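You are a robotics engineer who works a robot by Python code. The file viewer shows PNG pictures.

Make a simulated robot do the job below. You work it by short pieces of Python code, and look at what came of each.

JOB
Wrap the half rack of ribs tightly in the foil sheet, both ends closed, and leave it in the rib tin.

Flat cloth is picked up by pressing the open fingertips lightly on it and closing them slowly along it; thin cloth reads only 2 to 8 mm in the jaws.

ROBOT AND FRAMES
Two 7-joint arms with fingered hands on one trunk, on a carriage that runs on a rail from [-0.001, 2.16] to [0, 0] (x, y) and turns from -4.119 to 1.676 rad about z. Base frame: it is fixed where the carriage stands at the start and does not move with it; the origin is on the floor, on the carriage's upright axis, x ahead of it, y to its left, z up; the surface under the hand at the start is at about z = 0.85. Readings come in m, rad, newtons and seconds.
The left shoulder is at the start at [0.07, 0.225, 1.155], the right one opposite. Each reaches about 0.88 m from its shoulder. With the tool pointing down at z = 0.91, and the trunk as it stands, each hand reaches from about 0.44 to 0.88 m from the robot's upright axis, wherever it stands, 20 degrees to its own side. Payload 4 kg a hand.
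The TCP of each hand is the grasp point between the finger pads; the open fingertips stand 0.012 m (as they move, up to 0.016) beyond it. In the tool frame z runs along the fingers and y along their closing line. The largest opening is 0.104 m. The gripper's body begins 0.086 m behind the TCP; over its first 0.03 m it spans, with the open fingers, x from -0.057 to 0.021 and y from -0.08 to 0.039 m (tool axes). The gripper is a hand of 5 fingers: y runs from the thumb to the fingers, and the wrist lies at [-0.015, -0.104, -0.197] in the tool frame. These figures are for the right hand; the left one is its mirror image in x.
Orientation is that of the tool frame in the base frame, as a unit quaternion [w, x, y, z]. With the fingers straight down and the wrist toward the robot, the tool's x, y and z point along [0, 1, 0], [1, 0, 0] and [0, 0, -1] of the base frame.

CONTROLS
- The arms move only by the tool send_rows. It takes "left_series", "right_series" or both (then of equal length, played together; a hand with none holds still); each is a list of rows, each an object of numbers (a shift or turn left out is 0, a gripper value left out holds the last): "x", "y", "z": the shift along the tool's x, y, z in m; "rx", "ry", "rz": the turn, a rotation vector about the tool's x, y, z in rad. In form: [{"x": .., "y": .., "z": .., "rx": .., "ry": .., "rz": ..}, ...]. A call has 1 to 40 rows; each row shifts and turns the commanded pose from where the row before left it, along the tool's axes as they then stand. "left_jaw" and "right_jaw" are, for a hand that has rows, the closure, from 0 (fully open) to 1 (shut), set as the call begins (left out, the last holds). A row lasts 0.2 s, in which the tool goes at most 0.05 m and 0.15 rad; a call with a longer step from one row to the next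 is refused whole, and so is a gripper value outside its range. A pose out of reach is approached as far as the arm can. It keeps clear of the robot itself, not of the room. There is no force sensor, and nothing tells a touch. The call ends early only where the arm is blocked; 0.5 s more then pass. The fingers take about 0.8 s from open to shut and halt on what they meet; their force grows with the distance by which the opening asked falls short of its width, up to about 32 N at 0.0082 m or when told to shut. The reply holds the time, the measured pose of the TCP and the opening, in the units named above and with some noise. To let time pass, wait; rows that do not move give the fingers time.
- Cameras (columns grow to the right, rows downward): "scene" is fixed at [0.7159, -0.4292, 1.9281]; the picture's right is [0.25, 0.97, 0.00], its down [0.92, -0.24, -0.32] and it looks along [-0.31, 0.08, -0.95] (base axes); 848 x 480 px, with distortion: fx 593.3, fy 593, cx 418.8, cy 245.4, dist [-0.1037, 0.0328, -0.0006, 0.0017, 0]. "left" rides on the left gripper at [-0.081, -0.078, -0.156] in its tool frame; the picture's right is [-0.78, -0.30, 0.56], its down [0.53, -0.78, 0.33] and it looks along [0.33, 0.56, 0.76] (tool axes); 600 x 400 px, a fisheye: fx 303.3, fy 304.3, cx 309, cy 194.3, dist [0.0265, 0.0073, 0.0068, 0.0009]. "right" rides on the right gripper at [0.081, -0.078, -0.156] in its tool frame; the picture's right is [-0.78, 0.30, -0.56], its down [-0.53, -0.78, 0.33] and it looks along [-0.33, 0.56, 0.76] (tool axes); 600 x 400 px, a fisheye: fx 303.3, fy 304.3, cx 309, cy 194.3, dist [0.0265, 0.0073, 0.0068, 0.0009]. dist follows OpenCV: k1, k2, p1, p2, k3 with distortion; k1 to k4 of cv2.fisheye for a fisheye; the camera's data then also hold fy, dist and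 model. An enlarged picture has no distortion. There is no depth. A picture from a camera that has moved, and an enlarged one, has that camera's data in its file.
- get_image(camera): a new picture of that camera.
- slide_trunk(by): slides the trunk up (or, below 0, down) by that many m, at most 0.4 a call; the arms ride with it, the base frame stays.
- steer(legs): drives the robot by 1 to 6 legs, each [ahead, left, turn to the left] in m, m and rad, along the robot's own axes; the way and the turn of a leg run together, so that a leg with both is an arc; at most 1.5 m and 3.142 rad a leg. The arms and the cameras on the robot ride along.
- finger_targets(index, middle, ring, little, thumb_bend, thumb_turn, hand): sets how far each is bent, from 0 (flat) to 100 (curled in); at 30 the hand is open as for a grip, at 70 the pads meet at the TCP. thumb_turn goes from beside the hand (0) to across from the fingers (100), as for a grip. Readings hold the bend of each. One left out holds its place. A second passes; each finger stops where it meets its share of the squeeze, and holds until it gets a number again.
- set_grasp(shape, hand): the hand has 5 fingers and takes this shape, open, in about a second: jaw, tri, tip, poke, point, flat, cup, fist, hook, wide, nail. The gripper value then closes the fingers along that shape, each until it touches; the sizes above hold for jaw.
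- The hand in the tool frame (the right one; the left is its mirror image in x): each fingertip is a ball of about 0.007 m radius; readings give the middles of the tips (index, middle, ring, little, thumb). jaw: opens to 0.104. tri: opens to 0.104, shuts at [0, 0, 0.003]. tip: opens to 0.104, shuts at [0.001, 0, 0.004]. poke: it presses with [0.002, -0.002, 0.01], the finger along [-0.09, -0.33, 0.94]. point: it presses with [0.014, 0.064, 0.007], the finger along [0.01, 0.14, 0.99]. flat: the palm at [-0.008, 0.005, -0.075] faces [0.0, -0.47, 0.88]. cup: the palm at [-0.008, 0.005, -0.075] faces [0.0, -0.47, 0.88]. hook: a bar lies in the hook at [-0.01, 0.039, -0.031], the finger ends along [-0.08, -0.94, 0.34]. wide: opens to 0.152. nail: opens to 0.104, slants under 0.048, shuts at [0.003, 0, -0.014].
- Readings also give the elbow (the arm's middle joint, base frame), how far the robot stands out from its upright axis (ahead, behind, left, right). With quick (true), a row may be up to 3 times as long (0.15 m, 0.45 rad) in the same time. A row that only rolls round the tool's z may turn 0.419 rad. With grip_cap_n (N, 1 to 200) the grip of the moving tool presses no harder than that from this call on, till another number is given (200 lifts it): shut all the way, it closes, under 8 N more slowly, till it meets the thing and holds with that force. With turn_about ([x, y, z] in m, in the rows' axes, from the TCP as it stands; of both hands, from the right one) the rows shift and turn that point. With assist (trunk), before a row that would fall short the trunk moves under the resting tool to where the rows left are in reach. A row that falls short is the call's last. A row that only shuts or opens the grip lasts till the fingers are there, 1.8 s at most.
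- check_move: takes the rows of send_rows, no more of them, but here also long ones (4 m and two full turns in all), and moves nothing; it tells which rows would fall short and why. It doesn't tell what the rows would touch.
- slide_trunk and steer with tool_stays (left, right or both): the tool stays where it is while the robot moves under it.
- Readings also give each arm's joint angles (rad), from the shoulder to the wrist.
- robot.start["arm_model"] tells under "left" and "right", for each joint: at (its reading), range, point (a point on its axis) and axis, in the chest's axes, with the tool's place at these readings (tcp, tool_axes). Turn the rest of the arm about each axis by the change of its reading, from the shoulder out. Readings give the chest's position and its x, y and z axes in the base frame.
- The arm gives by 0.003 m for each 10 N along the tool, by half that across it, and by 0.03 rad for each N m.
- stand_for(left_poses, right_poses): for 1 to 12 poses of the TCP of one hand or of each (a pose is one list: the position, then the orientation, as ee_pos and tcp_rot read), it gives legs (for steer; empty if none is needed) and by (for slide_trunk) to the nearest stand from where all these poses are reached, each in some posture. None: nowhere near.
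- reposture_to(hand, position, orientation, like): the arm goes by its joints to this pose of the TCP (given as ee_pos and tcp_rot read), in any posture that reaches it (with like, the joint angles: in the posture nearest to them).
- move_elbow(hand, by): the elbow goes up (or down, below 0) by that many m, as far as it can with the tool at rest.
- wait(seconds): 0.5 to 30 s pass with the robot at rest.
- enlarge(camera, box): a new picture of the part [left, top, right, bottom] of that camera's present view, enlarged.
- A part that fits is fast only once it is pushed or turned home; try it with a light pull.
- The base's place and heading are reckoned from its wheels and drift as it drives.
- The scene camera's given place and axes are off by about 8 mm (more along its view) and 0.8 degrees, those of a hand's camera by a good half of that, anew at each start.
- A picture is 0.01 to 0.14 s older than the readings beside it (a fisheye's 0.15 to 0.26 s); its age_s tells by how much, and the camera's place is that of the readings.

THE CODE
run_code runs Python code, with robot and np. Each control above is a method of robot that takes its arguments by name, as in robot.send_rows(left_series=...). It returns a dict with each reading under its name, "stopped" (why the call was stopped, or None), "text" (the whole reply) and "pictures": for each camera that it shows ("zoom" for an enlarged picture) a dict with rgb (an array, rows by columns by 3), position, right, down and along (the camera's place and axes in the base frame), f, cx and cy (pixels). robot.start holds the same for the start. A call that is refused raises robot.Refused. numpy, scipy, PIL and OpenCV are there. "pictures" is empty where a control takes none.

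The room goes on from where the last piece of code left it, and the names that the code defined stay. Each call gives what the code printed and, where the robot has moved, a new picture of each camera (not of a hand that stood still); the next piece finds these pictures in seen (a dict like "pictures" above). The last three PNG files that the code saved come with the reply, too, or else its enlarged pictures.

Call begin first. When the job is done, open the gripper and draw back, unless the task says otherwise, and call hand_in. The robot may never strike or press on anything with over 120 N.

Request:
begin()

```text
The code runs in /workdir/runs/start0.
t: 0.0
left_ee_pos: [0.6227, -0.0518, 1.1365]
left_tcp_rot: [0.0, 0.707, 0.707, 0.0]
left_grip_width: 0.1038
left_shape: jaw
left_bend: [30.0, 30.0, 30.0, 30.0, 30.0, 97.0]
left_fingertips: [[-0.0064, 0.0577, 0.0025], [0.0107, 0.0582, 0.004], [0.0279, 0.06, -0.0007], [0.0432, 0.0569, -0.0187], [0.0002, -0.0587, 0.0018]]
left_joint angles: [1.976, 0.133, -1.611, 1.306, -1.784, 1.44, -1.951]
left_elbow: [0.3802, 0.2505, 1.2889]
right_ee_pos: [0.3609, -0.5376, 1.152]
right_tcp_rot: [0.0, 0.707, 0.707, 0.0]
right_grip_width: 0.1036
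right_shape: jaw
right_bend: [30.0, 30.0, 30.0, 30.0, 30.0, 97.0]
right_fingertips: [[0.0059, 0.0582, 0.0035], [-0.0107, 0.0588, 0.004], [-0.028, 0.0588, 0.0001], [-0.043, 0.0572, -0.0183], [0.0, -0.0596, 0.002]]
right_joint angles: [0.024, 1.299, 0.955, 1.871, 1.442, -1.934, 0.079]
right_elbow: [0.0813, -0.5562, 1.0799]
trunk travel left (down, up): [-0.65, 0.29]
robot x, y, heading: [-0.0014, -0.0025, -0.001]
stands out: [0.699, 0.228, 2.38, 0.619]
chest position: [-0.0003, -0.0006, 1.1547]
chest axes: [[1.0, 0.0, 0.0], [0.0, 1.0, 0.0], [0.0, 0.0, 1.0]]
at 0 s; pictures: scene, right, left
```

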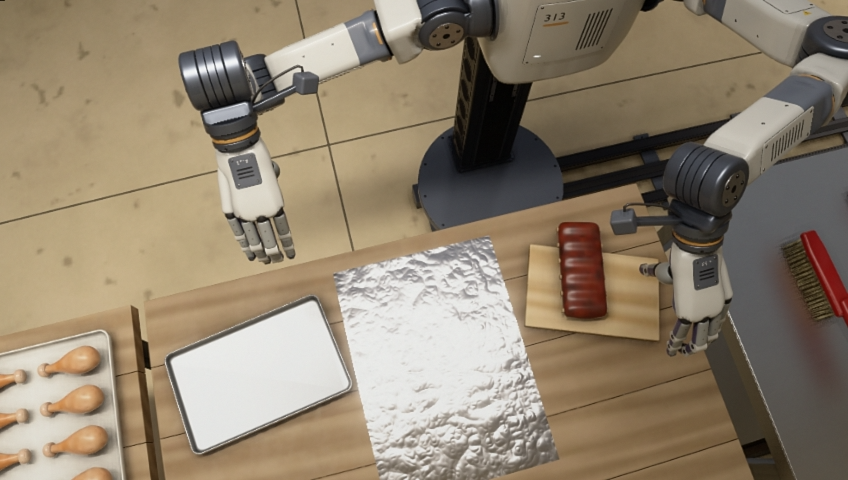

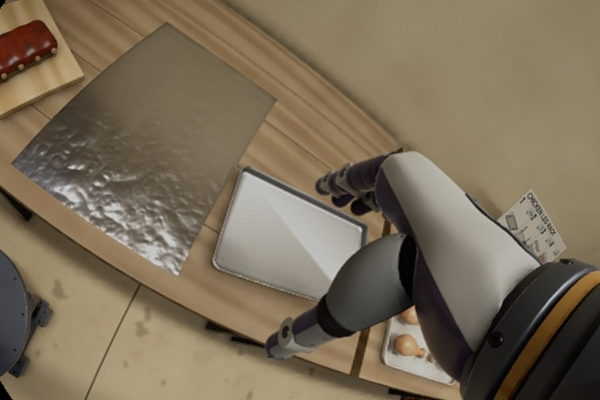

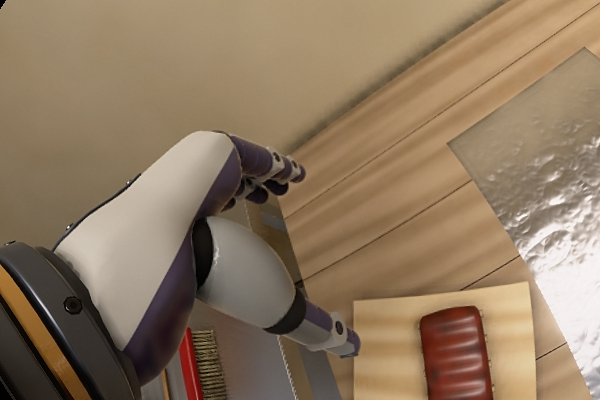

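```python
import json
s=robot.start
print(s.keys())
for k,v in s['pictures'].items():
    print(k,{a:(b if a!='rgb' else b.shape) for a,b in v.items()})
print(s['arm_model'])
print(s['text'])
r=robot.enlarge(camera='scene',box=[480,180,700,380])
print({a:(b if a!='rgb' else b.shape) for a,b in r['pictures']['zoom'].items()})
r2=robot.enlarge(camera='scene',box=[300,200,600,480])
r3=robot.enlarge(camera='scene',box=[140,260,400,480])
```

```text
dict_keys(['stopped', 'text', 't', 'left_ee_pos', 'left_tcp_rot', 'left_grip_width', 'left_shape', 'left_bend', 'left_fingertips', 'left_joint angles', 'left_elbow', 'right_ee_pos', 'right_tcp_rot', 'right_grip_width', 'right_shape', 'right_bend', 'right_fingertips', 'right_joint angles', 'right_elbow', 'trunk travel left (down, up)', 'robot x, y, heading', 'stands out', 'chest position', 'chest axes', 'pictures', 'arm_model'])
scene {'position': array([ 0.7159, -0.4292,  1.9281]), 'right': array([0.252 , 0.9677, 0.    ]), 'down': array([ 0.916 , -0.2385, -0.3225]), 'along': array([-0.3121,  0.0813, -0.9466]), 'f': 593.3, 'cx': 418.8, 'cy': 245.4, 'fy': 593.0, 'dist': array([-0.1037,  0.0328, -0.0006,  0.0017,  0.    ]), 'model': 'radial', 'age_s': 0.101, 'rgb': (480, 848, 3)}
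right {'position': array([ 0.2837, -0.4571,  1.3072]), 'right': array([ 0.2968, -0.7765,  0.5558]), 'down': array([-0.7774, -0.5346, -0.3317]), 'along': array([ 0.5546, -0.3336, -0.7623]), 'f': 303.3, 'cx': 309.0, 'cy': 194.3, 'fy': 304.3, 'dist': array([0.0265, 0.0073, 0.0068, 0.0009]), 'model': 'fisheye', 'age_s': 0.2, 'rgb': (400, 600, 3)}
left {'position': array([ 0.5446, -0.133 ,  1.2915]), 'right': array([-0.2951, -0.7755, -0.5582]), 'down': array([-0.7764,  0.5352, -0.3331]), 'along': array([ 0.5571,  0.3351, -0.7599]), 'f': 303.3, 'cx': 309.0, 'cy': 194.3, 'fy': 304.3, 'dist': array([0.0265, 0.0073, 0.0068, 0.0009]), 'model': 'fisheye', 'age_s': 0.207, 'rgb': (400, 600, 3)}
{'left': {'at': [1.97571, 0.13247, -1.61042, 1.30498, -1.78408, 1.44077, -1.95041], 'range': [[-1.15192, 2.96706], [-0.40143, 2.56563], [-2.56563, 2.56563], [0.03491, 2.51327], [-2.86234, 2.86234], [-2.00713, 2.00713], [-3.00197, 3.00197]], 'point': [[0.07, 0.155, 0.0], [0.07, 0.225, 0.0], [0.1629, 0.2385, 0.0398], [0.3825, 0.2501, 0.1331], [0.4374, 0.1635, 0.1526], [0.5182, -0.0369, 0.1782], [0.5513, -0.0369, 0.1342]], 'axis': [[0.0, -1.0, 0.0], [-0.3939, 0.0, 0.9191], [-0.9111, -0.1321, -0.3905], [0.3888, 0.0393, -0.9205], [-0.3715, 0.921, -0.1176], [0.7417, 0.3705, 0.5591], [-0.6019, 0.0, 0.7986]], 'slides': [False, False, False, False, False, False, False], 'tcp': [0.6227, -0.0519, -0.0191], 'tool_axes': [[0.0001, 1.0, 0.0], [1.0, -0.0001, 0.0001], [0.0001, 0.0, -1.0]]}, 'right': {'at': [0.02513, 1.29765, 0.95504, 1.87029, 1.44217, -1.9333, 0.07889], 'range': [[-1.15192, 2.96706], [-0.40143, 2.56563], [-2.56563, 2.56563], [0.03491, 2.51327], [-2.86234, 2.86234], [-2.00713, 2.00713], [-3.00197, 3.00197]], 'point': [[0.07, -0.155, 0.0], [0.07, -0.225, 0.0], [0.0707, -0.3232, -0.0275], [0.0834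, -0.5568, -0.0757], [0.1412, -0.569, 0.0103], [0.2567, -0.5529, 0.194], [0.2898, -0.5529, 0.1501]], 'axis': [[0.0, -1.0, 0.0], [-0.9997, 0.0, -0.0251], [0.0068, -0.9629, -0.2697], [-0.83, -0.1558, 0.5355], [0.5309, 0.0736, 0.8442], [0.063, -0.9969, 0.0473], [0.6019, 0.0002, -0.7986]], 'slides': [False, False, False, False, False, False, False], 'tcp': [0.3612, -0.5379, -0.0032], 'tool_axes': [[-0.0001, 1.0, 0.0001], [1.0, 0.0001, 0.0001], [0.0001, 0.0001, -1.0]]}}
t: 0.0
left_ee_pos: [0.6227, -0.0518, 1.1365]
left_tcp_rot: [0.0, 0.707, 0.707, 0.0]
left_grip_width: 0.1038
left_shape: jaw
left_bend: [30.0, 30.0, 30.0, 30.0, 30.0, 97.0]
left_fingertips: [[-0.0064, 0.0577, 0.0025], [0.0107, 0.0582, 0.004], [0.0279, 0.06, -0.0007], [0.0432, 0.0569, -0.0187], [0.0002, -0.0587, 0.0018]]
left_joint angles: [1.976, 0.133, -1.611, 1.306, -1.784, 1.44, -1.951]
left_elbow: [0.3802, 0.2505, 1.2889]
right_ee_pos: [0.3609, -0.5376, 1.152]
right_tcp_rot: [0.0, 0.707, 0.707, 0.0]
right_grip_width: 0.1036
right_shape: jaw
right_bend: [30.0, 30.0, 30.0, 30.0, 30.0, 97.0]
right_fingertips: [[0.0059, 0.0582, 0.0035], [-0.0107, 0.0588, 0.004], [-0.028, 0.0588, 0.0001], [-0.043, 0.0572, -0.0183], [0.0, -0.0596, 0.002]]
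right_joint angles: [0.024, 1.299, 0.955, 1.871, 1.442, -1.934, 0.079]
right_elbow: [0.0813, -0.5562, 1.0799]
trunk travel left (down, up): [-0.65, 0.29]
robot x, y, heading: [-0.0014, -0.0025, -0.001]
stands out: [0.699, 0.228, 2.38, 0.619]
chest position: [-0.0003, -0.0006, 1.1547]
chest axes: [[1.0, 0.0, 0.0], [0.0, 1.0, 0.0], [0.0, 0.0, 1.0]]
{'position': array([ 0.7159, -0.4292,  1.9281]), 'right': array([0.252 , 0.9677, 0.    ]), 'down': array([ 0.916 , -0.2385, -0.3225]), 'along': array([-0.3121,  0.0813, -0.9466]), 'f': 1393.1, 'cx': 13.5, 'cy': 156.7, 'age_s': 0.101, 'rgb': (482, 848, 3)}
at 0 s; pictures: 002_zoom.png, 003_zoom.png, 004_zoom.png
```

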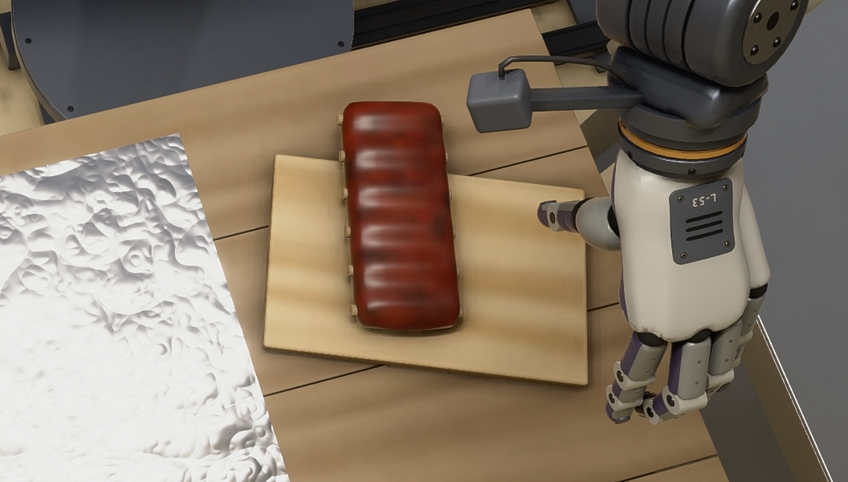

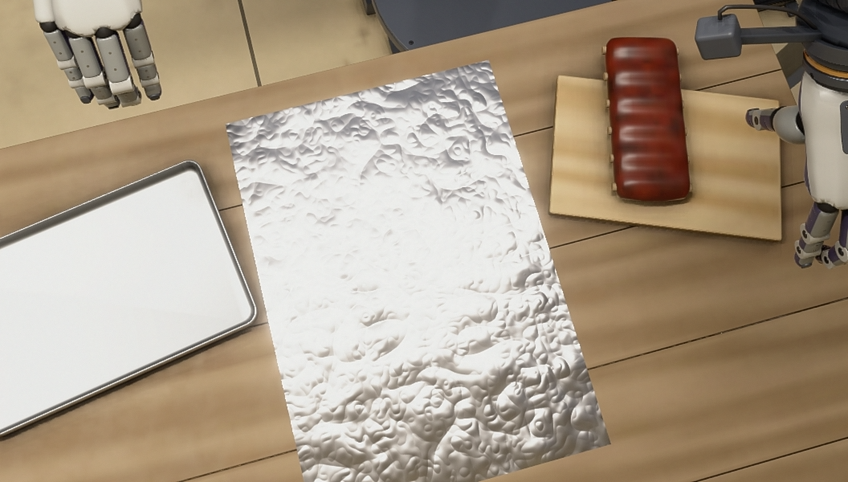

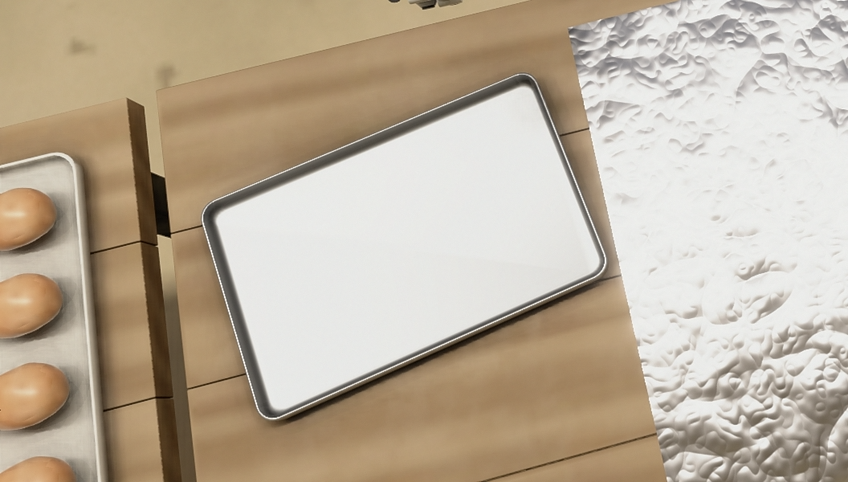

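```python
import cv2, numpy as np
from PIL import Image, ImageDraw
from scipy.spatial.transform import Rotation as Rot
np.set_printoptions(precision=4,suppress=True,linewidth=150)
def Kof(p): return np.array([[p['f'],0,p['cx']],[0,p.get('fy',p['f']),p['cy']],[0,0,1.]])
def Rof(p): return np.array([p['right'],p['down'],p['along']]).T
def ray(p,uv):
    pt=np.array([[uv]],float); K=Kof(p)
    m=p.get('model')
    if m=='fisheye': n=cv2.fisheye.undistortPoints(pt,K,np.array(p['dist'],float))[0,0]
    elif m=='radial': n=cv2.undistortPoints(pt,K,np.array(p['dist'],float))[0,0]
    else: n=np.array([(uv[0]-p['cx'])/K[0,0],(uv[1]-p['cy'])/K[1,1]])
    d=Rof(p)@np.array([n[0],n[1],1.]); return np.array(p['position'],float),d/np.linalg.norm(d)
def onz(p,uv,z=0.85):
    o,d=ray(p,uv); return o+d*(z-o[2])/d[2]
def proj(p,X):
    X=np.atleast_2d(np.array(X,float)); c=(X-p['position'])@Rof(p); K=Kof(p); m=p.get('model')
    if m=='fisheye':
        r=np.hypot(c[:,0],c[:,1]); th=np.arctan2(r,c[:,2]); k=p['dist']
        td=th*(1+k[0]*th**2+k[1]*th**4+k[2]*th**6+k[3]*th**8)
        return np.stack([K[0,0]*td*c[:,0]/r+K[0,2],K[1,1]*td*c[:,1]/r+K[1,2]],1)
    if m=='radial':
        return cv2.projectPoints(c,np.zeros(3),np.zeros(3),K,np.array(p['dist'],float))[0][:,0]
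    return np.stack([K[0,0]*c[:,0]/c[:,2]+K[0,2],K[1,1]*c[:,1]/c[:,2]+K[1,2]],1)
def tri(*obs):
    A=np.zeros((3,3));b=np.zeros(3);rs=[]
    for p,uv in obs:
        o,d=ray(p,uv);M=np.eye(3)-np.outer(d,d);A+=M;b+=M@o;rs.append((o,M))
    X=np.linalg.solve(A,b); return X,[float(round(np.linalg.norm(M@(X-o)),4)) for o,M in rs]
P=s['pictures']; sc=P['scene']
z1=r['pictures']['zoom'];z2=r2['pictures']['zoom'];z3=r3['pictures']['zoom']
print('foil')
for uv in [(226,124),(488,60),(610,444)]: print(onz(z2,uv))
print('foil right cam')
for uv in [(179,275),(12,163),(167,22),(276,99)]: print(onz(P['right'],uv))
print('foil left cam')
for uv in [(447,144),(584,47)]: print(onz(P['left'],uv))
print(tri((z2,(610,444)),(P['right'],(167,22)),(P['left'],(447,144))))
print(tri((z2,(488,60)),(P['right'],(12,163))))
print(tri((z2,(226,124)),(P['right'],(179,275))))
print(tri((P['left'],(584,47)),(P['right'],(276,99))))
print('board')
for uv in [(275,155),(585,190),(587,384),(264,346)]: print(onz(z1,uv,0.865))
print('ribs')
for uv in [(343,103),(438,103),(460,325),(358,325)]: print(onz(z1,uv,0.89))
print('tin')
for uv in [(200,207),(530,68),(610,272),(265,424)]: print(onz(z3,uv,0.875))
print('table')
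for uv in [(157,90),(530,0)]: print(onz(z3,uv,0.85))
print(onz(z1,(530,9)))
robot.enlarge(camera='right',box=[470,170,590,280])
robot.enlarge(camera='right',box=[0,0,120,120])
robot.enlarge(camera='left',box=[340,270,550,400])
```

```text
foil
[ 0.3736 -0.5074  0.85  ]
[ 0.3746 -0.2005  0.85  ]
[ 0.8023 -0.2003  0.85  ]
foil right cam
[ 0.3627 -0.5088  0.85  ]
[ 0.362  -0.2032  0.85  ]
[ 0.7769 -0.2063  0.85  ]
[ 0.7765 -0.5035  0.85  ]
foil left cam
[ 0.7941 -0.1967  0.85  ]
[ 0.794  -0.5108  0.85  ]
(array([ 0.803 , -0.1966,  0.8298]), [0.001, 0.0038, 0.0036])
(array([ 0.3666, -0.1943,  0.8298]), [0.0024, 0.0024])
(array([ 0.3666, -0.5101,  0.8282]), [0.0012, 0.0012])
(array([ 0.7894, -0.5071,  0.8464]), [0.0067, 0.0067])
board
[ 0.4171 -0.1334  0.865 ]
[0.5078 0.0973 0.865 ]
[0.6532 0.0397 0.865 ]
[ 0.5631 -0.1899  0.865 ]
ribs
[ 0.3961 -0.0743  0.89  ]
[ 0.4152 -0.001   0.89  ]
[ 0.5888 -0.0472  0.89  ]
[ 0.5694 -0.1219  0.89  ]
tin
[ 0.4568 -0.8373  0.875 ]
[ 0.4088 -0.5455  0.875 ]
[ 0.5956 -0.5157  0.875 ]
[ 0.6416 -0.8068  0.875 ]
table
[ 0.3379 -0.8721  0.85  ]
[ 0.3391 -0.5357  0.85  ]
[0.3428 0.1207 0.85  ]
at 0 s; pictures: 005_zoom.png, 006_zoom.png, 007_zoom.png
```

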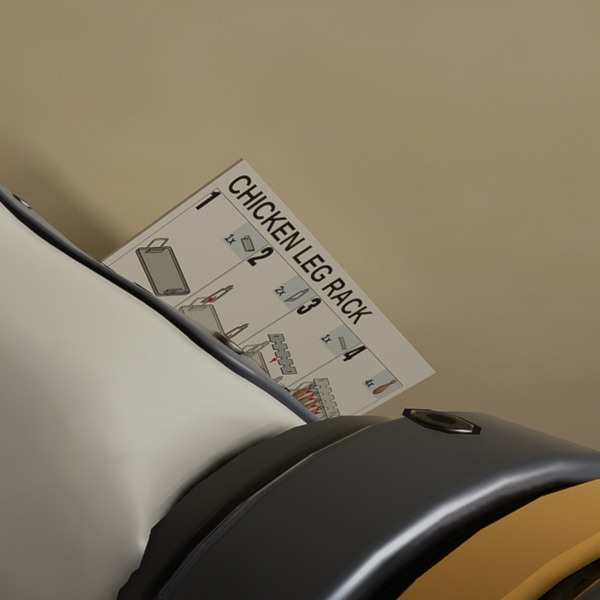

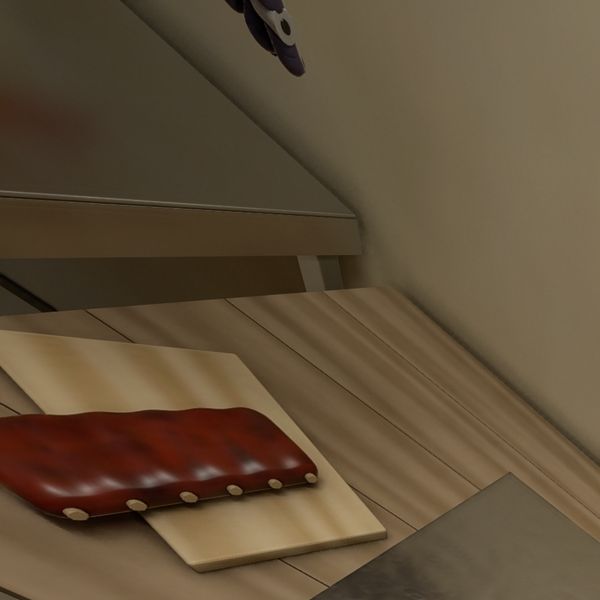

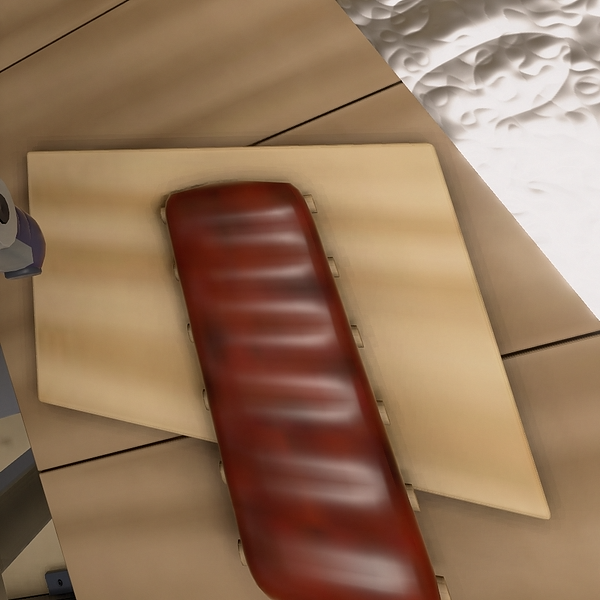

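```python
import time
AM=s['arm_model']
S=dict(s)
def upd(r):
    for k,v in r.items():
        if k not in('pictures',): S[k]=v
    if r.get('stopped'): print('STOPPED:',r['stopped'])
    return r
def q2R(q): return Rot.from_quat([q[1],q[2],q[3],q[0]]).as_matrix()
def R2q(R):
    q=Rot.from_matrix(R).as_quat(); return [float(q[3]),float(q[0]),float(q[1]),float(q[2])]
def pose(h): return np.array(S[h+'_ee_pos'],float),q2R(S[h+'_tcp_rot'])
def fk(h,q,full=False):
    m=AM[h]; R=np.eye(3); t=np.zeros(3); pts=[]; axs=[]
    for i in range(7):
        a=np.array(m['axis'][i]);a=a/np.linalg.norm(a);p=np.array(m['point'][i])
        pts.append(R@p+t); axs.append(R@a)
        Ri=Rot.from_rotvec(a*(q[i]-m['at'][i])).as_matrix()
        t=t+R@(p-Ri@p); R=R@Ri
    T=np.array(m['tool_axes']).T
    p=R@np.array(m['tcp'])+t
    return (p,R@T,np.array(pts),np.array(axs)) if full else (p,R@T)
def ik(h,p,R,head,cz,q0=None,n=12,seed=0):
    Rc=Rot.from_euler('z',head).as_matrix(); pc=Rc.T@(np.array(p)-[0,0,cz]); Rt=Rc.T@R
    rg=np.array(AM[h]['range']); rs=np.random.RandomState(seed); out=[]
    for k in range(n):
        q=np.array(q0,float) if (k==0 and q0 is not None) else rg[:,0]+(rg[:,1]-rg[:,0])*rs.uniform(.15,.85,7)
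        for it in range(80):
            pp,RR,pts,axs=fk(h,q,True)
            e=np.r_[pc-pp,0.3*Rot.from_matrix(Rt@RR.T).as_rotvec()]
            if np.linalg.norm(e)<3e-4: out.append(q.copy()); break
            J=np.vstack([np.cross(axs,pp-pts).T,0.3*axs.T])
            dq=J.T@np.linalg.solve(J@J.T+1e-3*np.eye(6),e); dq*=min(1,0.4/np.abs(dq).max())
            q=np.clip(q+dq,rg[:,0]+.03,rg[:,1]-.03)
    return out
def Rdown(yaw,pitch=0,roll=0):
    # tool y (thumb->fingers) points to world azimuth yaw; pitch>0 tilts tool z toward tool y (fingers point ahead); roll about tool y
    R0=np.array([[0,1,0],[1,0,0],[0,0,-1.]]).T
    return Rot.from_euler('z',yaw,degrees=True).as_matrix()@R0@Rot.from_euler('x',-pitch,degrees=True).as_matrix()@Rot.from_euler('y',roll,degrees=True).as_matrix()
print(Rdown(0,30))
print(fk('left',S['left_joint angles']))
print([m for m in dir(robot) if not m.startswith('_')])
print(robot.check_move(left_series=[{'z':0.05}])['text'])
```

```text
[[ 0.     0.866  0.5  ]
 [ 1.     0.     0.   ]
 [ 0.     0.5   -0.866]]
(array([ 0.6226, -0.0518, -0.0192]), array([[ 0.0012,  1.    ,  0.0005],
       [ 1.    , -0.0012,  0.0005],
       [ 0.0005,  0.0005, -1.    ]]))
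['Refused', 'start']
every row is in reach
left fingertips at the last pose, as now bent (base frame): [[0.681, -0.058, 1.083], [0.682, -0.041, 1.082], [0.683, -0.024, 1.086], [0.68, -0.009, 1.105], [0.564, -0.052, 1.084]]
at 0 s; pictures: scene
```

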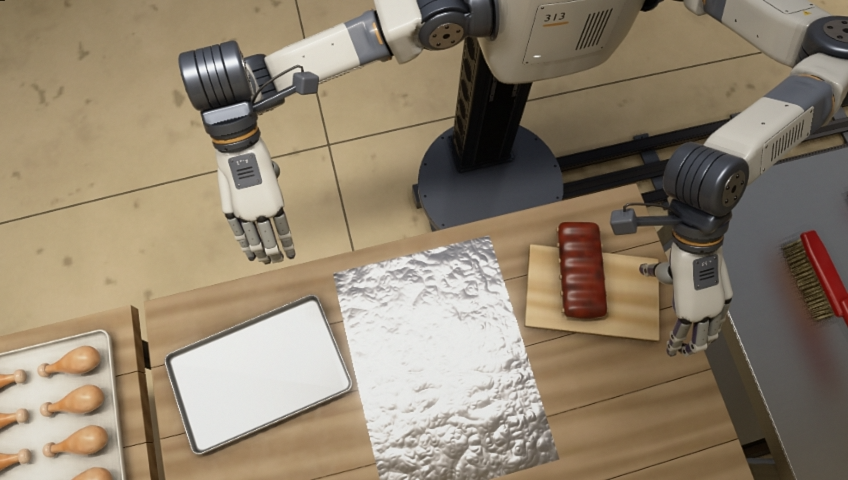

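```python
def margin(h,q):
    rg=np.array(AM[h]['range']); return float(np.minimum(q-rg[:,0],rg[:,1]-q).min())
t0=time.time()
pts={'ribs':(0.49,-0.06,0.86),'ctr':(0.585,-0.35,0.85),'Ledge':(0.585,-0.2,0.84),'Redge':(0.585,-0.51,0.84),'near':(0.37,-0.35,0.84),'far':(0.79,-0.35,0.84),'tin':(0.525,-0.676,0.86)}
yaws=list(range(-180,180,30))
def reach(h,p,R,head,cz):
    # wrist centre distance from shoulder
    w=np.array(p)+R@np.array([0.015 if h=='left' else -0.015,-0.104,-0.197])
    sh=Rot.from_euler('z',head).as_matrix()@np.array([0.07,0.225 if h=='left' else -0.225,0])+[0,0,cz]
    return np.linalg.norm(w-sh)
print('yaws',yaws)
for head in (-0.3,-0.55,-0.8):
  for h in ('left','right'):
    print(head,h)
    for n,p in pts.items():
        print('  %6s'%n,' '.join('%.2f'%reach(h,p,Rdown(y),head,1.155) for y in yaws))
for h in ('left','right'):
    m=AM[h]; P_=np.array(m['point']); print(np.linalg.norm(P_[3]-P_[1]),np.linalg.norm(P_[5]-P_[3]))
    qq=np.array(m['at']);qq[3]=0.04;_,_,pp,_=fk(h,qq,True);print(np.linalg.norm(pp[5]-pp[1]))
```

```text
yaws [-180, -150, -120, -90, -60, -30, 0, 30, 60, 90, 120, 150]
-0.3 left
    ribs 0.54 0.51 0.47 0.41 0.37 0.35 0.36 0.40 0.46 0.50 0.54 0.55
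     ctr 0.80 0.75 0.70 0.65 0.62 0.61 0.64 0.69 0.74 0.79 0.82 0.82
   Ledge 0.70 0.66 0.61 0.56 0.52 0.51 0.53 0.57 0.63 0.67 0.70 0.71
   Redge 0.92 0.87 0.82 0.77 0.74 0.75 0.78 0.83 0.88 0.93 0.95 0.94
    near 0.67 0.62 0.56 0.52 0.50 0.52 0.56 0.61 0.66 0.70 0.71 0.70
     far 0.95 0.92 0.86 0.81 0.77 0.76 0.77 0.82 0.87 0.92 0.95 0.97
     tin 1.02 0.97 0.92 0.87 0.85 0.87 0.91 0.96 1.01 1.05 1.06 1.05
-0.3 right
    ribs 0.63 0.63 0.60 0.56 0.51 0.46 0.43 0.43 0.47 0.52 0.57 0.61
     ctr 0.70 0.68 0.63 0.58 0.53 0.50 0.51 0.54 0.60 0.65 0.69 0.71
   Ledge 0.70 0.68 0.65 0.60 0.55 0.51 0.50 0.52 0.56 0.61 0.66 0.69
   Redge 0.75 0.71 0.66 0.61 0.57 0.55 0.57 0.62 0.67 0.72 0.75 0.76
    near 0.50 0.47 0.43 0.37 0.33 0.31 0.32 0.36 0.41 0.46 0.49 0.51
     far 0.91 0.88 0.84 0.78 0.73 0.71 0.71 0.74 0.79 0.84 0.88 0.91
     tin 0.77 0.72 0.67 0.62 0.59 0.59 0.63 0.68 0.73 0.77 0.79 0.79
-0.55 left
    ribs 0.49 0.46 0.41 0.36 0.31 0.29 0.31 0.35 0.40 0.45 0.48 0.49
     ctr 0.74 0.70 0.64 0.59 0.56 0.56 0.59 0.64 0.69 0.73 0.76 0.76
   Ledge 0.64 0.61 0.56 0.51 0.47 0.45 0.47 0.52 0.57 0.62 0.65 0.66
   Redge 0.86 0.81 0.76 0.71 0.69 0.69 0.73 0.78 0.83 0.87 0.89 0.89
    near 0.61 0.56 0.51 0.47 0.45 0.47 0.51 0.56 0.61 0.65 0.66 0.64
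     far 0.89 0.86 0.81 0.75 0.71 0.70 0.72 0.76 0.81 0.86 0.90 0.91
     tin 0.96 0.91 0.86 0.82 0.80 0.82 0.86 0.91 0.96 1.00 1.01 1.00
-0.55 right
    ribs 0.68 0.68 0.65 0.61 0.55 0.51 0.48 0.49 0.52 0.58 0.63 0.67
     ctr 0.76 0.74 0.69 0.64 0.59 0.56 0.57 0.60 0.65 0.70 0.74 0.77
   Ledge 0.76 0.74 0.70 0.65 0.60 0.56 0.55 0.57 0.62 0.67 0.72 0.75
   Redge 0.80 0.77 0.72 0.66 0.62 0.61 0.63 0.67 0.72 0.77 0.80 0.82
    near 0.56 0.53 0.48 0.43 0.38 0.36 0.37 0.41 0.46 0.51 0.55 0.56
     far 0.97 0.94 0.90 0.84 0.79 0.76 0.77 0.80 0.85 0.90 0.94 0.97
     tin 0.82 0.77 0.72 0.67 0.64 0.64 0.67 0.72 0.78 0.82 0.84 0.84
-0.8 left
    ribs 0.44 0.41 0.37 0.32 0.27 0.24 0.25 0.29 0.34 0.39 0.43 0.44
     ctr 0.68 0.64 0.59 0.54 0.50 0.50 0.53 0.58 0.63 0.67 0.70 0.70
   Ledge 0.59 0.56 0.51 0.45 0.41 0.40 0.42 0.46 0.51 0.56 0.59 0.60
   Redge 0.80 0.76 0.70 0.65 0.63 0.64 0.67 0.72 0.77 0.81 0.83 0.83
    near 0.55 0.50 0.45 0.41 0.40 0.42 0.46 0.51 0.56 0.59 0.60 0.59
     far 0.84 0.80 0.75 0.70 0.66 0.64 0.66 0.70 0.75 0.80 0.84 0.85
     tin 0.91 0.86 0.80 0.76 0.74 0.76 0.80 0.86 0.91 0.94 0.95 0.94
-0.8 right
    ribs 0.73 0.72 0.69 0.65 0.59 0.55 0.53 0.54 0.57 0.63 0.68 0.72
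     ctr 0.82 0.79 0.75 0.69 0.64 0.62 0.62 0.66 0.71 0.76 0.80 0.82
   Ledge 0.81 0.79 0.75 0.70 0.65 0.61 0.61 0.63 0.68 0.73 0.78 0.80
   Redge 0.86 0.82 0.77 0.72 0.68 0.67 0.68 0.73 0.78 0.83 0.86 0.87
    near 0.61 0.58 0.54 0.48 0.44 0.42 0.43 0.47 0.52 0.57 0.60 0.62
     far 1.02 1.00 0.95 0.90 0.85 0.82 0.82 0.85 0.90 0.96 1.00 1.02
     tin 0.88 0.83 0.78 0.73 0.70 0.70 0.73 0.78 0.83 0.87 0.90 0.90
0.3405904725619905 0.32065168017648055
0.6606995681422686
0.3405896210984709 0.3206028540110022
0.6606509038569424
at 0 s; pictures: none, as the robot has not moved
```

```python
CMD={h:pose(h) for h in('left','right')}
def sync(h): CMD[h]=pose(h)
def mkrows(p0,R0,wps,step=0.03,rstep=0.12):
    # wps: list of (p,R[,n]); returns list of absolute poses
    out=[];p,R=p0,R0
    for w in wps:
        p1=np.array(w[0],float) if w[0] is not None else p; R1=w[1] if w[1] is not None else R
        rv=Rot.from_matrix(R.T@R1).as_rotvec()
        n=max(1,int(np.ceil(np.linalg.norm(p1-p)/step-1e-6)),int(np.ceil(np.linalg.norm(rv)/rstep-1e-6)))
        if len(w)>2: n=max(n,w[2])
        for i in range(1,n+1): out.append((p+(p1-p)*i/n,R@Rot.from_rotvec(rv*i/n).as_matrix()))
        p,R=p1,R1
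    return out
def torows(p,R,ps):
    rows=[]
    for p1,R1 in ps:
        d=R.T@(p1-p); rv=Rot.from_matrix(R.T@R1).as_rotvec()
        rows.append(dict(x=float(d[0]),y=float(d[1]),z=float(d[2]),rx=float(rv[0]),ry=float(rv[1]),rz=float(rv[2]))); p,R=p1,R1
    return rows
def rep(h):
    p,R=pose(h); pc,Rc=CMD[h]
    print(h,'pos',p,'err mm',np.round((p-pc)*1000,1),'rot err',np.round(Rot.from_matrix(R@Rc.T).as_rotvec(),3),'w',S[h+'_grip_width'],'q',np.round(S[h+'_joint angles'],2),'cz',S['chest position'][2])
def go(left=None,right=None,step=0.03,rstep=0.12,check=False,quiet=False,**kw):
    W={h:mkrows(*CMD[h],w,step,rstep) for h,w in(('left',left),('right',right)) if w is not None}
    n=max(len(v) for v in W.values())
    for h in W: W[h]+= [W[h][-1]]*(n-len(W[h]))
    if check:
        r=robot.check_move(**{h+'_series':torows(*CMD[h],W[h][:40]) for h in W}); print(r['text']); return r
    for i in range(0,n,40):
        a={h+'_series':torows(*CMD[h],W[h][i:i+40]) for h in W}
        r=upd(robot.send_rows(**a,**kw))
        for h in W: CMD[h]=W[h][i:i+40][-1]
        if r.get('stopped'):
            print(r['text'][:600])
            for h in W: rep(h); sync(h)
            return r
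    if not quiet:
        for h in W: rep(h)
    return r
def tips(h):
    p,R=pose(h); return p+np.array(S[h+'_fingertips'])@R.T
def pic(c): return robot.get_image(camera=c)['pictures'][c]
def zoom(c,box): return robot.enlarge(camera=c,box=[int(b) for b in box])['pictures']['zoom']
def save(p,name,scale=1):
    im=Image.fromarray(p['rgb'] if isinstance(p,dict) else p)
    if scale!=1: im=im.resize((int(im.width*scale),int(im.height*scale)),Image.LANCZOS)
    im.save(name)
go(left=[((0.52,0.05,1.10),Rdown(-105))],check=True)
r=go(left=[((0.52,0.05,1.10),Rdown(-105))])
print(r['text'])
```

```text
left hand would fall short: row 10, 11, 12, 13, 14, 15, 16 (row 10: joint 7 at its end (1 is at the shoulder); short by 0.009 m and 0.122 rad; another posture of the arm reaches the last pose; with assist the robot looks for a place from which the rows are in reach)
left fingertips at the last pose, as now bent (base frame): [[0.499, -0.005, 1.096], [0.515, -0.01, 1.095], [0.531, -0.015, 1.099], [0.547, -0.016, 1.118], [0.535, 0.107, 1.097]]
left pos [0.5654 0.0042 1.1164] err mm [ 45.4 -45.8  16.4] rot err [ 0.002 -0.002  0.831] w 0.1038 q [ 1.66  0.46 -1.23  1.57 -1.57  1.32 -3.01] cz 1.156
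t: 2.6
left_ee_pos: [0.5654, 0.0042, 1.1164]
left_tcp_rot: [-0.001, 0.96, 0.281, 0.001]
left_grip_width: 0.1038
left_shape: jaw
left_bend: [30.0, 30.0, 30.0, 30.0, 30.0, 97.0]
left_fingertips: [[-0.0064, 0.0577, 0.0025], [0.0107, 0.0582, 0.004], [0.0279, 0.06, -0.0007], [0.0432, 0.0569, -0.0187], [0.0002, -0.0587, 0.0018]]
left_joint angles: [1.663, 0.463, -1.227, 1.571, -1.569, 1.318, -3.009]
left_elbow: [0.3802, 0.3603, 1.1923]
left hand out of reach, approached as far as the arm can: row 10 (row 10: joint 7 at its end (1 is at the shoulder); short by 0.009 m and 0.122 rad)
right_ee_pos: [0.3614, -0.5382, 1.1521]
right_tcp_rot: [0.0, 0.707, 0.707, 0.0]
right_grip_width: 0.1036
right_shape: jaw
right_bend: [30.0, 30.0, 30.0, 30.0, 30.0, 97.0]
right_fingertips: [[0.0059, 0.0582, 0.0035], [-0.0107, 0.0588, 0.004], [-0.028, 0.0588, 0.0001], [-0.043, 0.0572, -0.0183], [0.0, -0.0596, 0.002]]
right_joint angles: [0.023, 1.292, 0.955, 1.874, 1.438, -1.934, 0.077]
right_elbow: [0.082, -0.5563, 1.0805]
left joints allow a turn about the tool's z of: [0.0, -2.793]
trunk travel left (down, up): [-0.65, 0.29]
robot x, y, heading: [-0.0014, -0.0025, -0.001]
stands out: [0.643, 0.228, 2.38, 0.619]
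chest position: [0.0007, -0.0006, 1.156]
chest axes: [[1.0, 0.0, 0.0005], [0.0, 1.0, 0.0], [-0.0005, 0.0, 1.0]]
at 3 s; pictures: scene, left
```

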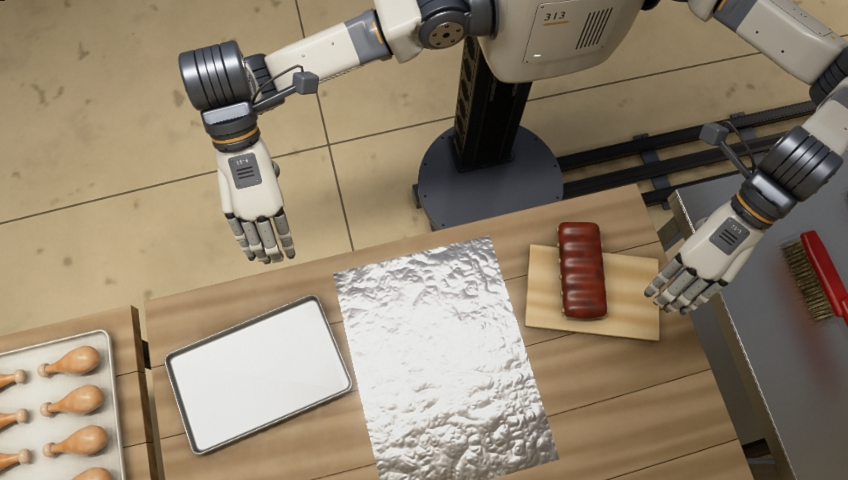

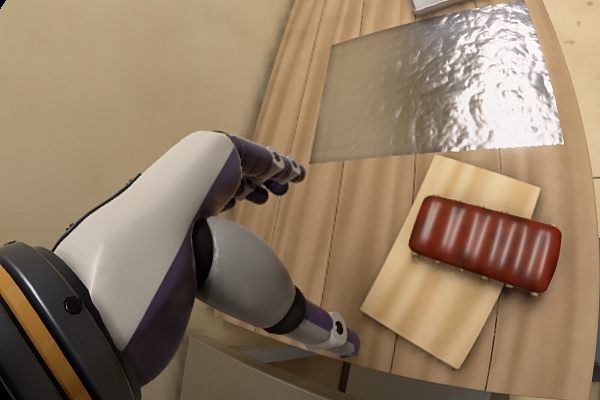

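```python
sync('left')
V={'L0':P['left'],'R0':P['right'],'L1':seen['left']}
_go=go
def go(left=None,right=None,step=0.03,rstep=0.12,check=False,quiet=False,force=False,**kw):
    W={h:mkrows(*CMD[h],w,step,rstep) for h,w in(('left',left),('right',right)) if w is not None}
    n=max(len(v) for v in W.values())
    for h in W: W[h]+= [W[h][-1]]*(n-len(W[h]))
    for i in range(0,n,40):
        a={h+'_series':torows(*CMD[h],W[h][i:i+40]) for h in W}
        c=robot.check_move(**a)
        if check: print(c['text']); return c
        if 'fall short' in c['text'] and not force:
            print(c['text']); raise RuntimeError('would fall short')
        r=upd(robot.send_rows(**a,**kw))
        for h in W: CMD[h]=W[h][i:i+40][-1]
        if r.get('stopped') or 'out of reach' in r['text']:
            print([l for l in r['text'].split('\n') if 'reach' in l or 'block' in l or 'stop' in l])
            for h in W: rep(h); sync(h)
            raise RuntimeError('stopped')
    if not quiet:
        for h in W: rep(h)
    return r
for head,p,yaw in ((0,(0.49,-0.06,0.86),-105),(-0.5,(0.49,-0.06,0.86),-105),(-0.5,(0.585,-0.35,0.86),-90)):
    print(head,p)
    for q in ik('left',p,Rdown(yaw),head,1.156,n=14):
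        _,_,pp,_=fk('left',q,True); print('  ',np.round(q,2),'m %.2f'%margin('left',q),'elbow z %.2f'%(pp[3][2]+1.156))
```

```text
0 (0.49, -0.06, 0.86)
   [ 1.79  0.21 -2.2   1.51 -0.57  0.62  1.95] m 0.37 elbow z 1.22
   [ 0.82  0.12 -0.77  1.51  1.2  -1.61 -0.85] m 0.40 elbow z 0.94
   [ 0.92  0.21 -0.93  1.51  1.34 -1.47 -0.81] m 0.53 elbow z 0.96
   [ 0.92  0.21 -0.94  1.51  1.35 -1.47 -0.81] m 0.54 elbow z 0.96
   [ 0.97  0.24 -1.02  1.51  1.41 -1.41 -0.79] m 0.60 elbow z 0.98
-0.5 (0.49, -0.06, 0.86)
   [ 0.41  0.65 -0.31  1.98 -1.87  1.59  2.48] m 0.42 elbow z 0.91
   [ 1.86  1.01 -2.25  1.98 -1.13  0.56  2.41] m 0.32 elbow z 1.20
   [ 0.35  0.35 -0.06  1.98  1.06 -1.88 -0.78] m 0.13 elbow z 0.86
   [ 0.35  0.28 -0.    1.98  1.   -1.95 -0.83] m 0.06 elbow z 0.86
   [ 0.78  1.01 -0.9   1.98  1.54 -1.13 -0.58] m 0.53 elbow z 1.03
   [-1.12  2.23  0.67  1.98  2.22 -0.44 -0.89] m 0.03 elbow z 1.24
-0.5 (0.585, -0.35, 0.86)
   [ 1.04  0.05 -0.71  0.97 -2.18  1.25  2.61] m 0.39 elbow z 1.00
   [ 1.8   0.01 -2.54  0.97 -0.09  0.5   2.18] m 0.03 elbow z 1.22
   [ 1.06  0.08 -0.79  0.97  1.02 -1.22 -0.5 ] m 0.48 elbow z 1.00
   [ 0.92 -0.37  0.17  0.97  0.15 -1.5  -0.93] m 0.03 elbow z 0.98
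   [ 0.91 -0.26 -0.05  0.97  0.35 -1.47 -0.82] m 0.14 elbow z 0.97
   [ 1.07  0.08 -0.79  0.97  1.03 -1.21 -0.5 ] m 0.48 elbow z 1.00
   [ 0.93 -0.17 -0.23  0.97  0.52 -1.43 -0.73] m 0.23 elbow z 0.97
   [ 0.92 -0.37  0.17  0.97  0.15 -1.5  -0.93] m 0.03 elbow z 0.98
at 3 s; pictures: none, as the robot has not moved
```

```python
def repost(h,p,R,like=None):
    kw=dict(hand=h,position=[float(x) for x in p],orientation=R2q(R))
    if like is not None: kw['like']=[float(x) for x in like]
    r=upd(robot.reposture_to(**kw)); CMD[h]=(np.array(p,float),R); rep(h); return r
try:
    r=repost('left',(0.55,0.03,1.12),Rdown(-80),like=[1.5,0.6,-1.2,1.6,1.5,-1.3,-0.3])
    print(r['text'])
except robot.Refused as e: print(e)
```

```text
left pos [0.5504 0.0304 1.1204] err mm [0.4 0.4 0.4] rot err [0.    0.    0.002] w 0.1038 q [ 1.54  0.48 -1.06  1.51  1.74 -1.46 -0.33] cz 1.1653
t: 8.5
left_ee_pos: [0.5504, 0.0304, 1.1204]
left_tcp_rot: [0.0, 0.996, 0.088, 0.0]
left_grip_width: 0.1038
left_shape: jaw
left_bend: [30.0, 30.0, 30.0, 30.0, 30.0, 97.0]
left_fingertips: [[-0.0064, 0.0577, 0.0025], [0.0107, 0.0582, 0.004], [0.0279, 0.06, -0.0007], [0.0432, 0.0569, -0.0187], [0.0002, -0.0587, 0.0018]]
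left_joint angles: [1.545, 0.475, -1.063, 1.511, 1.737, -1.456, -0.333]
left_elbow: [0.3824, 0.3659, 1.1664]
right_ee_pos: [0.3619, -0.5383, 1.152]
right_tcp_rot: [0.0, 0.707, 0.707, 0.0]
right_grip_width: 0.1036
right_shape: jaw
right_bend: [30.0, 30.0, 30.0, 30.0, 30.0, 97.0]
right_fingertips: [[0.0059, 0.0582, 0.0035], [-0.0107, 0.0588, 0.004], [-0.028, 0.0588, 0.0001], [-0.043, 0.0572, -0.0183], [0.0, -0.0596, 0.002]]
right_joint angles: [0.023, 1.265, 0.955, 1.888, 1.421, -1.936, 0.07]
right_elbow: [0.0839, -0.5537, 1.0768]
trunk travel left (down, up): [-0.65, 0.29]
robot x, y, heading: [-0.0014, -0.0025, -0.001]
stands out: [0.616, 0.228, 2.38, 0.618]
chest position: [0.0001, -0.0005, 1.1653]
chest axes: [[1.0, 0.0, 0.0001], [0.0, 1.0, 0.0001], [-0.0001, -0.0001, 1.0]]
at 8 s; pictures: scene, left
```

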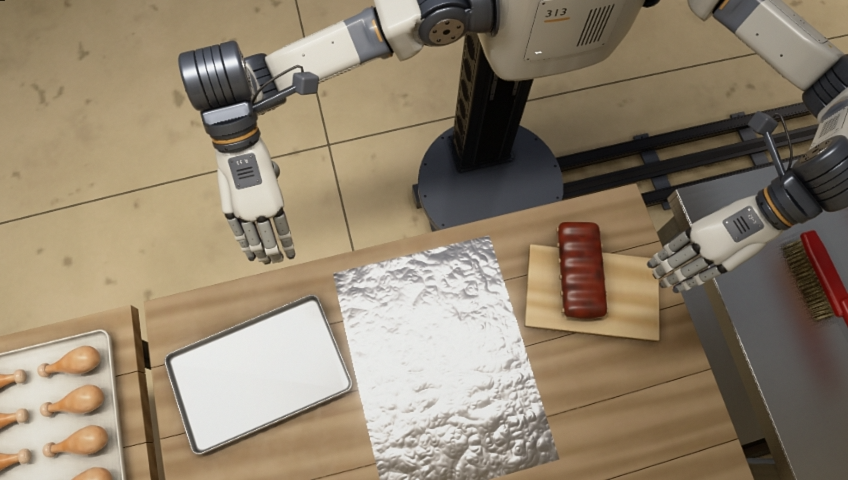

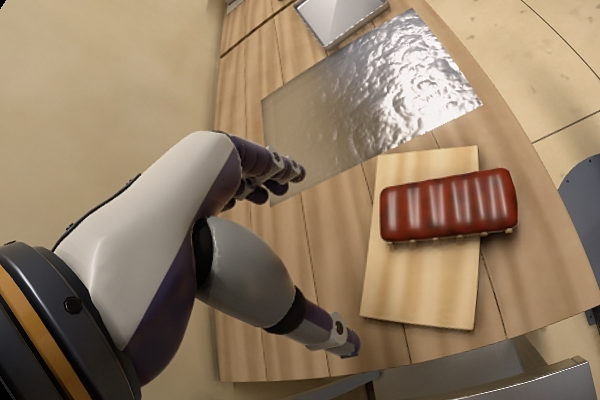

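```python
V['L2']=seen['left']
r=upd(robot.steer(legs=[[0,0,-0.5]],tool_stays='both'))
print(r['text'])
rep('left');rep('right')
```

```text
t: 12.9
left_ee_pos: [0.5505, 0.0315, 1.1199]
left_tcp_rot: [0.0, 0.996, 0.086, 0.0]
left_grip_width: 0.1038
left_shape: jaw
left_bend: [30.0, 30.0, 30.0, 30.0, 30.0, 97.0]
left_fingertips: [[-0.0064, 0.0577, 0.0025], [0.0107, 0.0582, 0.004], [0.0279, 0.06, -0.0007], [0.0432, 0.0569, -0.0187], [0.0002, -0.0587, 0.0018]]
left_joint angles: [1.412, 1.264, -0.895, 1.936, 1.848, -1.442, -0.18]
left_elbow: [0.4245, 0.387, 1.1628]
right_ee_pos: [0.3635, -0.538, 1.1517]
right_tcp_rot: [0.0, 0.708, 0.707, 0.0]
right_grip_width: 0.1038
right_shape: jaw
right_bend: [30.0, 30.0, 30.0, 30.0, 30.0, 97.0]
right_fingertips: [[0.0059, 0.0582, 0.0035], [-0.0107, 0.0588, 0.004], [-0.028, 0.0588, 0.0001], [-0.043, 0.0572, -0.0183], [0.0, -0.0596, 0.002]]
right_joint angles: [-0.564, 2.208, 0.717, 1.646, 2.121, -0.93, -0.037]
right_elbow: [-0.0598, -0.5229, 1.3378]
trunk travel left (down, up): [-0.661, 0.279]
robot x, y, heading: [0.0016, -0.0021, -0.498]
stands out: [0.656, 1.248, 2.151, 0.569]
chest position: [0.0003, -0.0004, 1.1657]
chest axes: [[0.8787, -0.4773, -0.0001], [0.4773, 0.8787, -0.0001], [0.0001, 0.0, 1.0]]
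left pos [0.5505 0.0315 1.1199] err mm [ 0.5  1.5 -0.1] rot err [ 0.     0.    -0.002] w 0.1038 q [ 1.41  1.26 -0.9   1.94  1.85 -1.44 -0.18] cz 1.1657
right pos [ 0.3635 -0.538   1.1517] err mm [ 2.6 -0.4 -0.3] rot err [ 0.     0.    -0.001] w 0.1038 q [-0.56  2.21  0.72  1.65  2.12 -0.93 -0.04] cz 1.1657
at 13 s; pictures: scene
```

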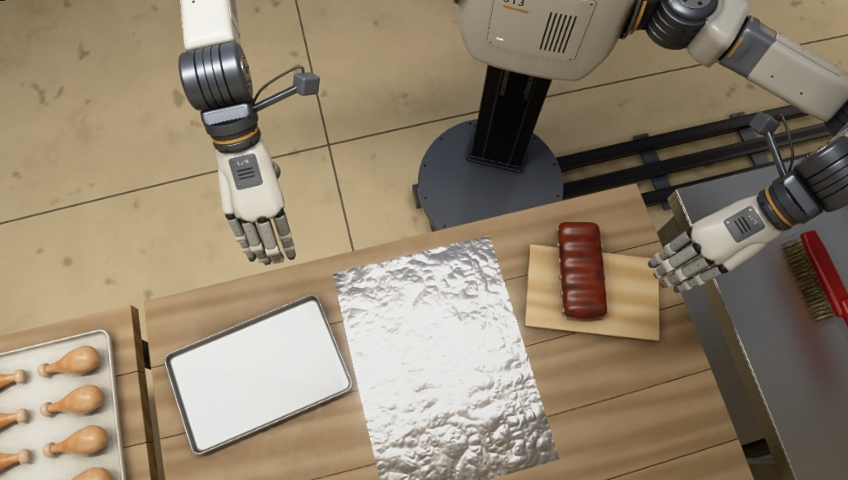

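```python
sync('left');sync('right')
go(left=[((0.50,-0.06,0.99),Rdown(-105))])
robot.wait(seconds=0.5)
V['L3']=pic('left'); save(V['L3'],'a.png',2)
go(left=[((0.56,-0.22,0.99),Rdown(-70))])
robot.wait(seconds=0.5)
V['L4']=pic('left'); save(V['L4'],'b.png',2)
save(V['L2'],'c.png',2)
```

```text
left pos [ 0.4984 -0.0595  0.9872] err mm [-1.6  0.5 -2.8] rot err [-0.002  0.     0.001] w 0.1038 q [ 1.21  1.06 -1.03  1.99  1.79 -1.26 -0.47] cz 1.1558
left pos [ 0.5609 -0.2199  0.9914] err mm [0.9 0.1 1.4] rot err [0.002 0.    0.005] w 0.1038 q [ 1.35  0.61 -1.17  1.7   1.23 -1.25  0.31] cz 1.1558
at 17 s; pictures: scene, left, a.png, b.png, c.png
```

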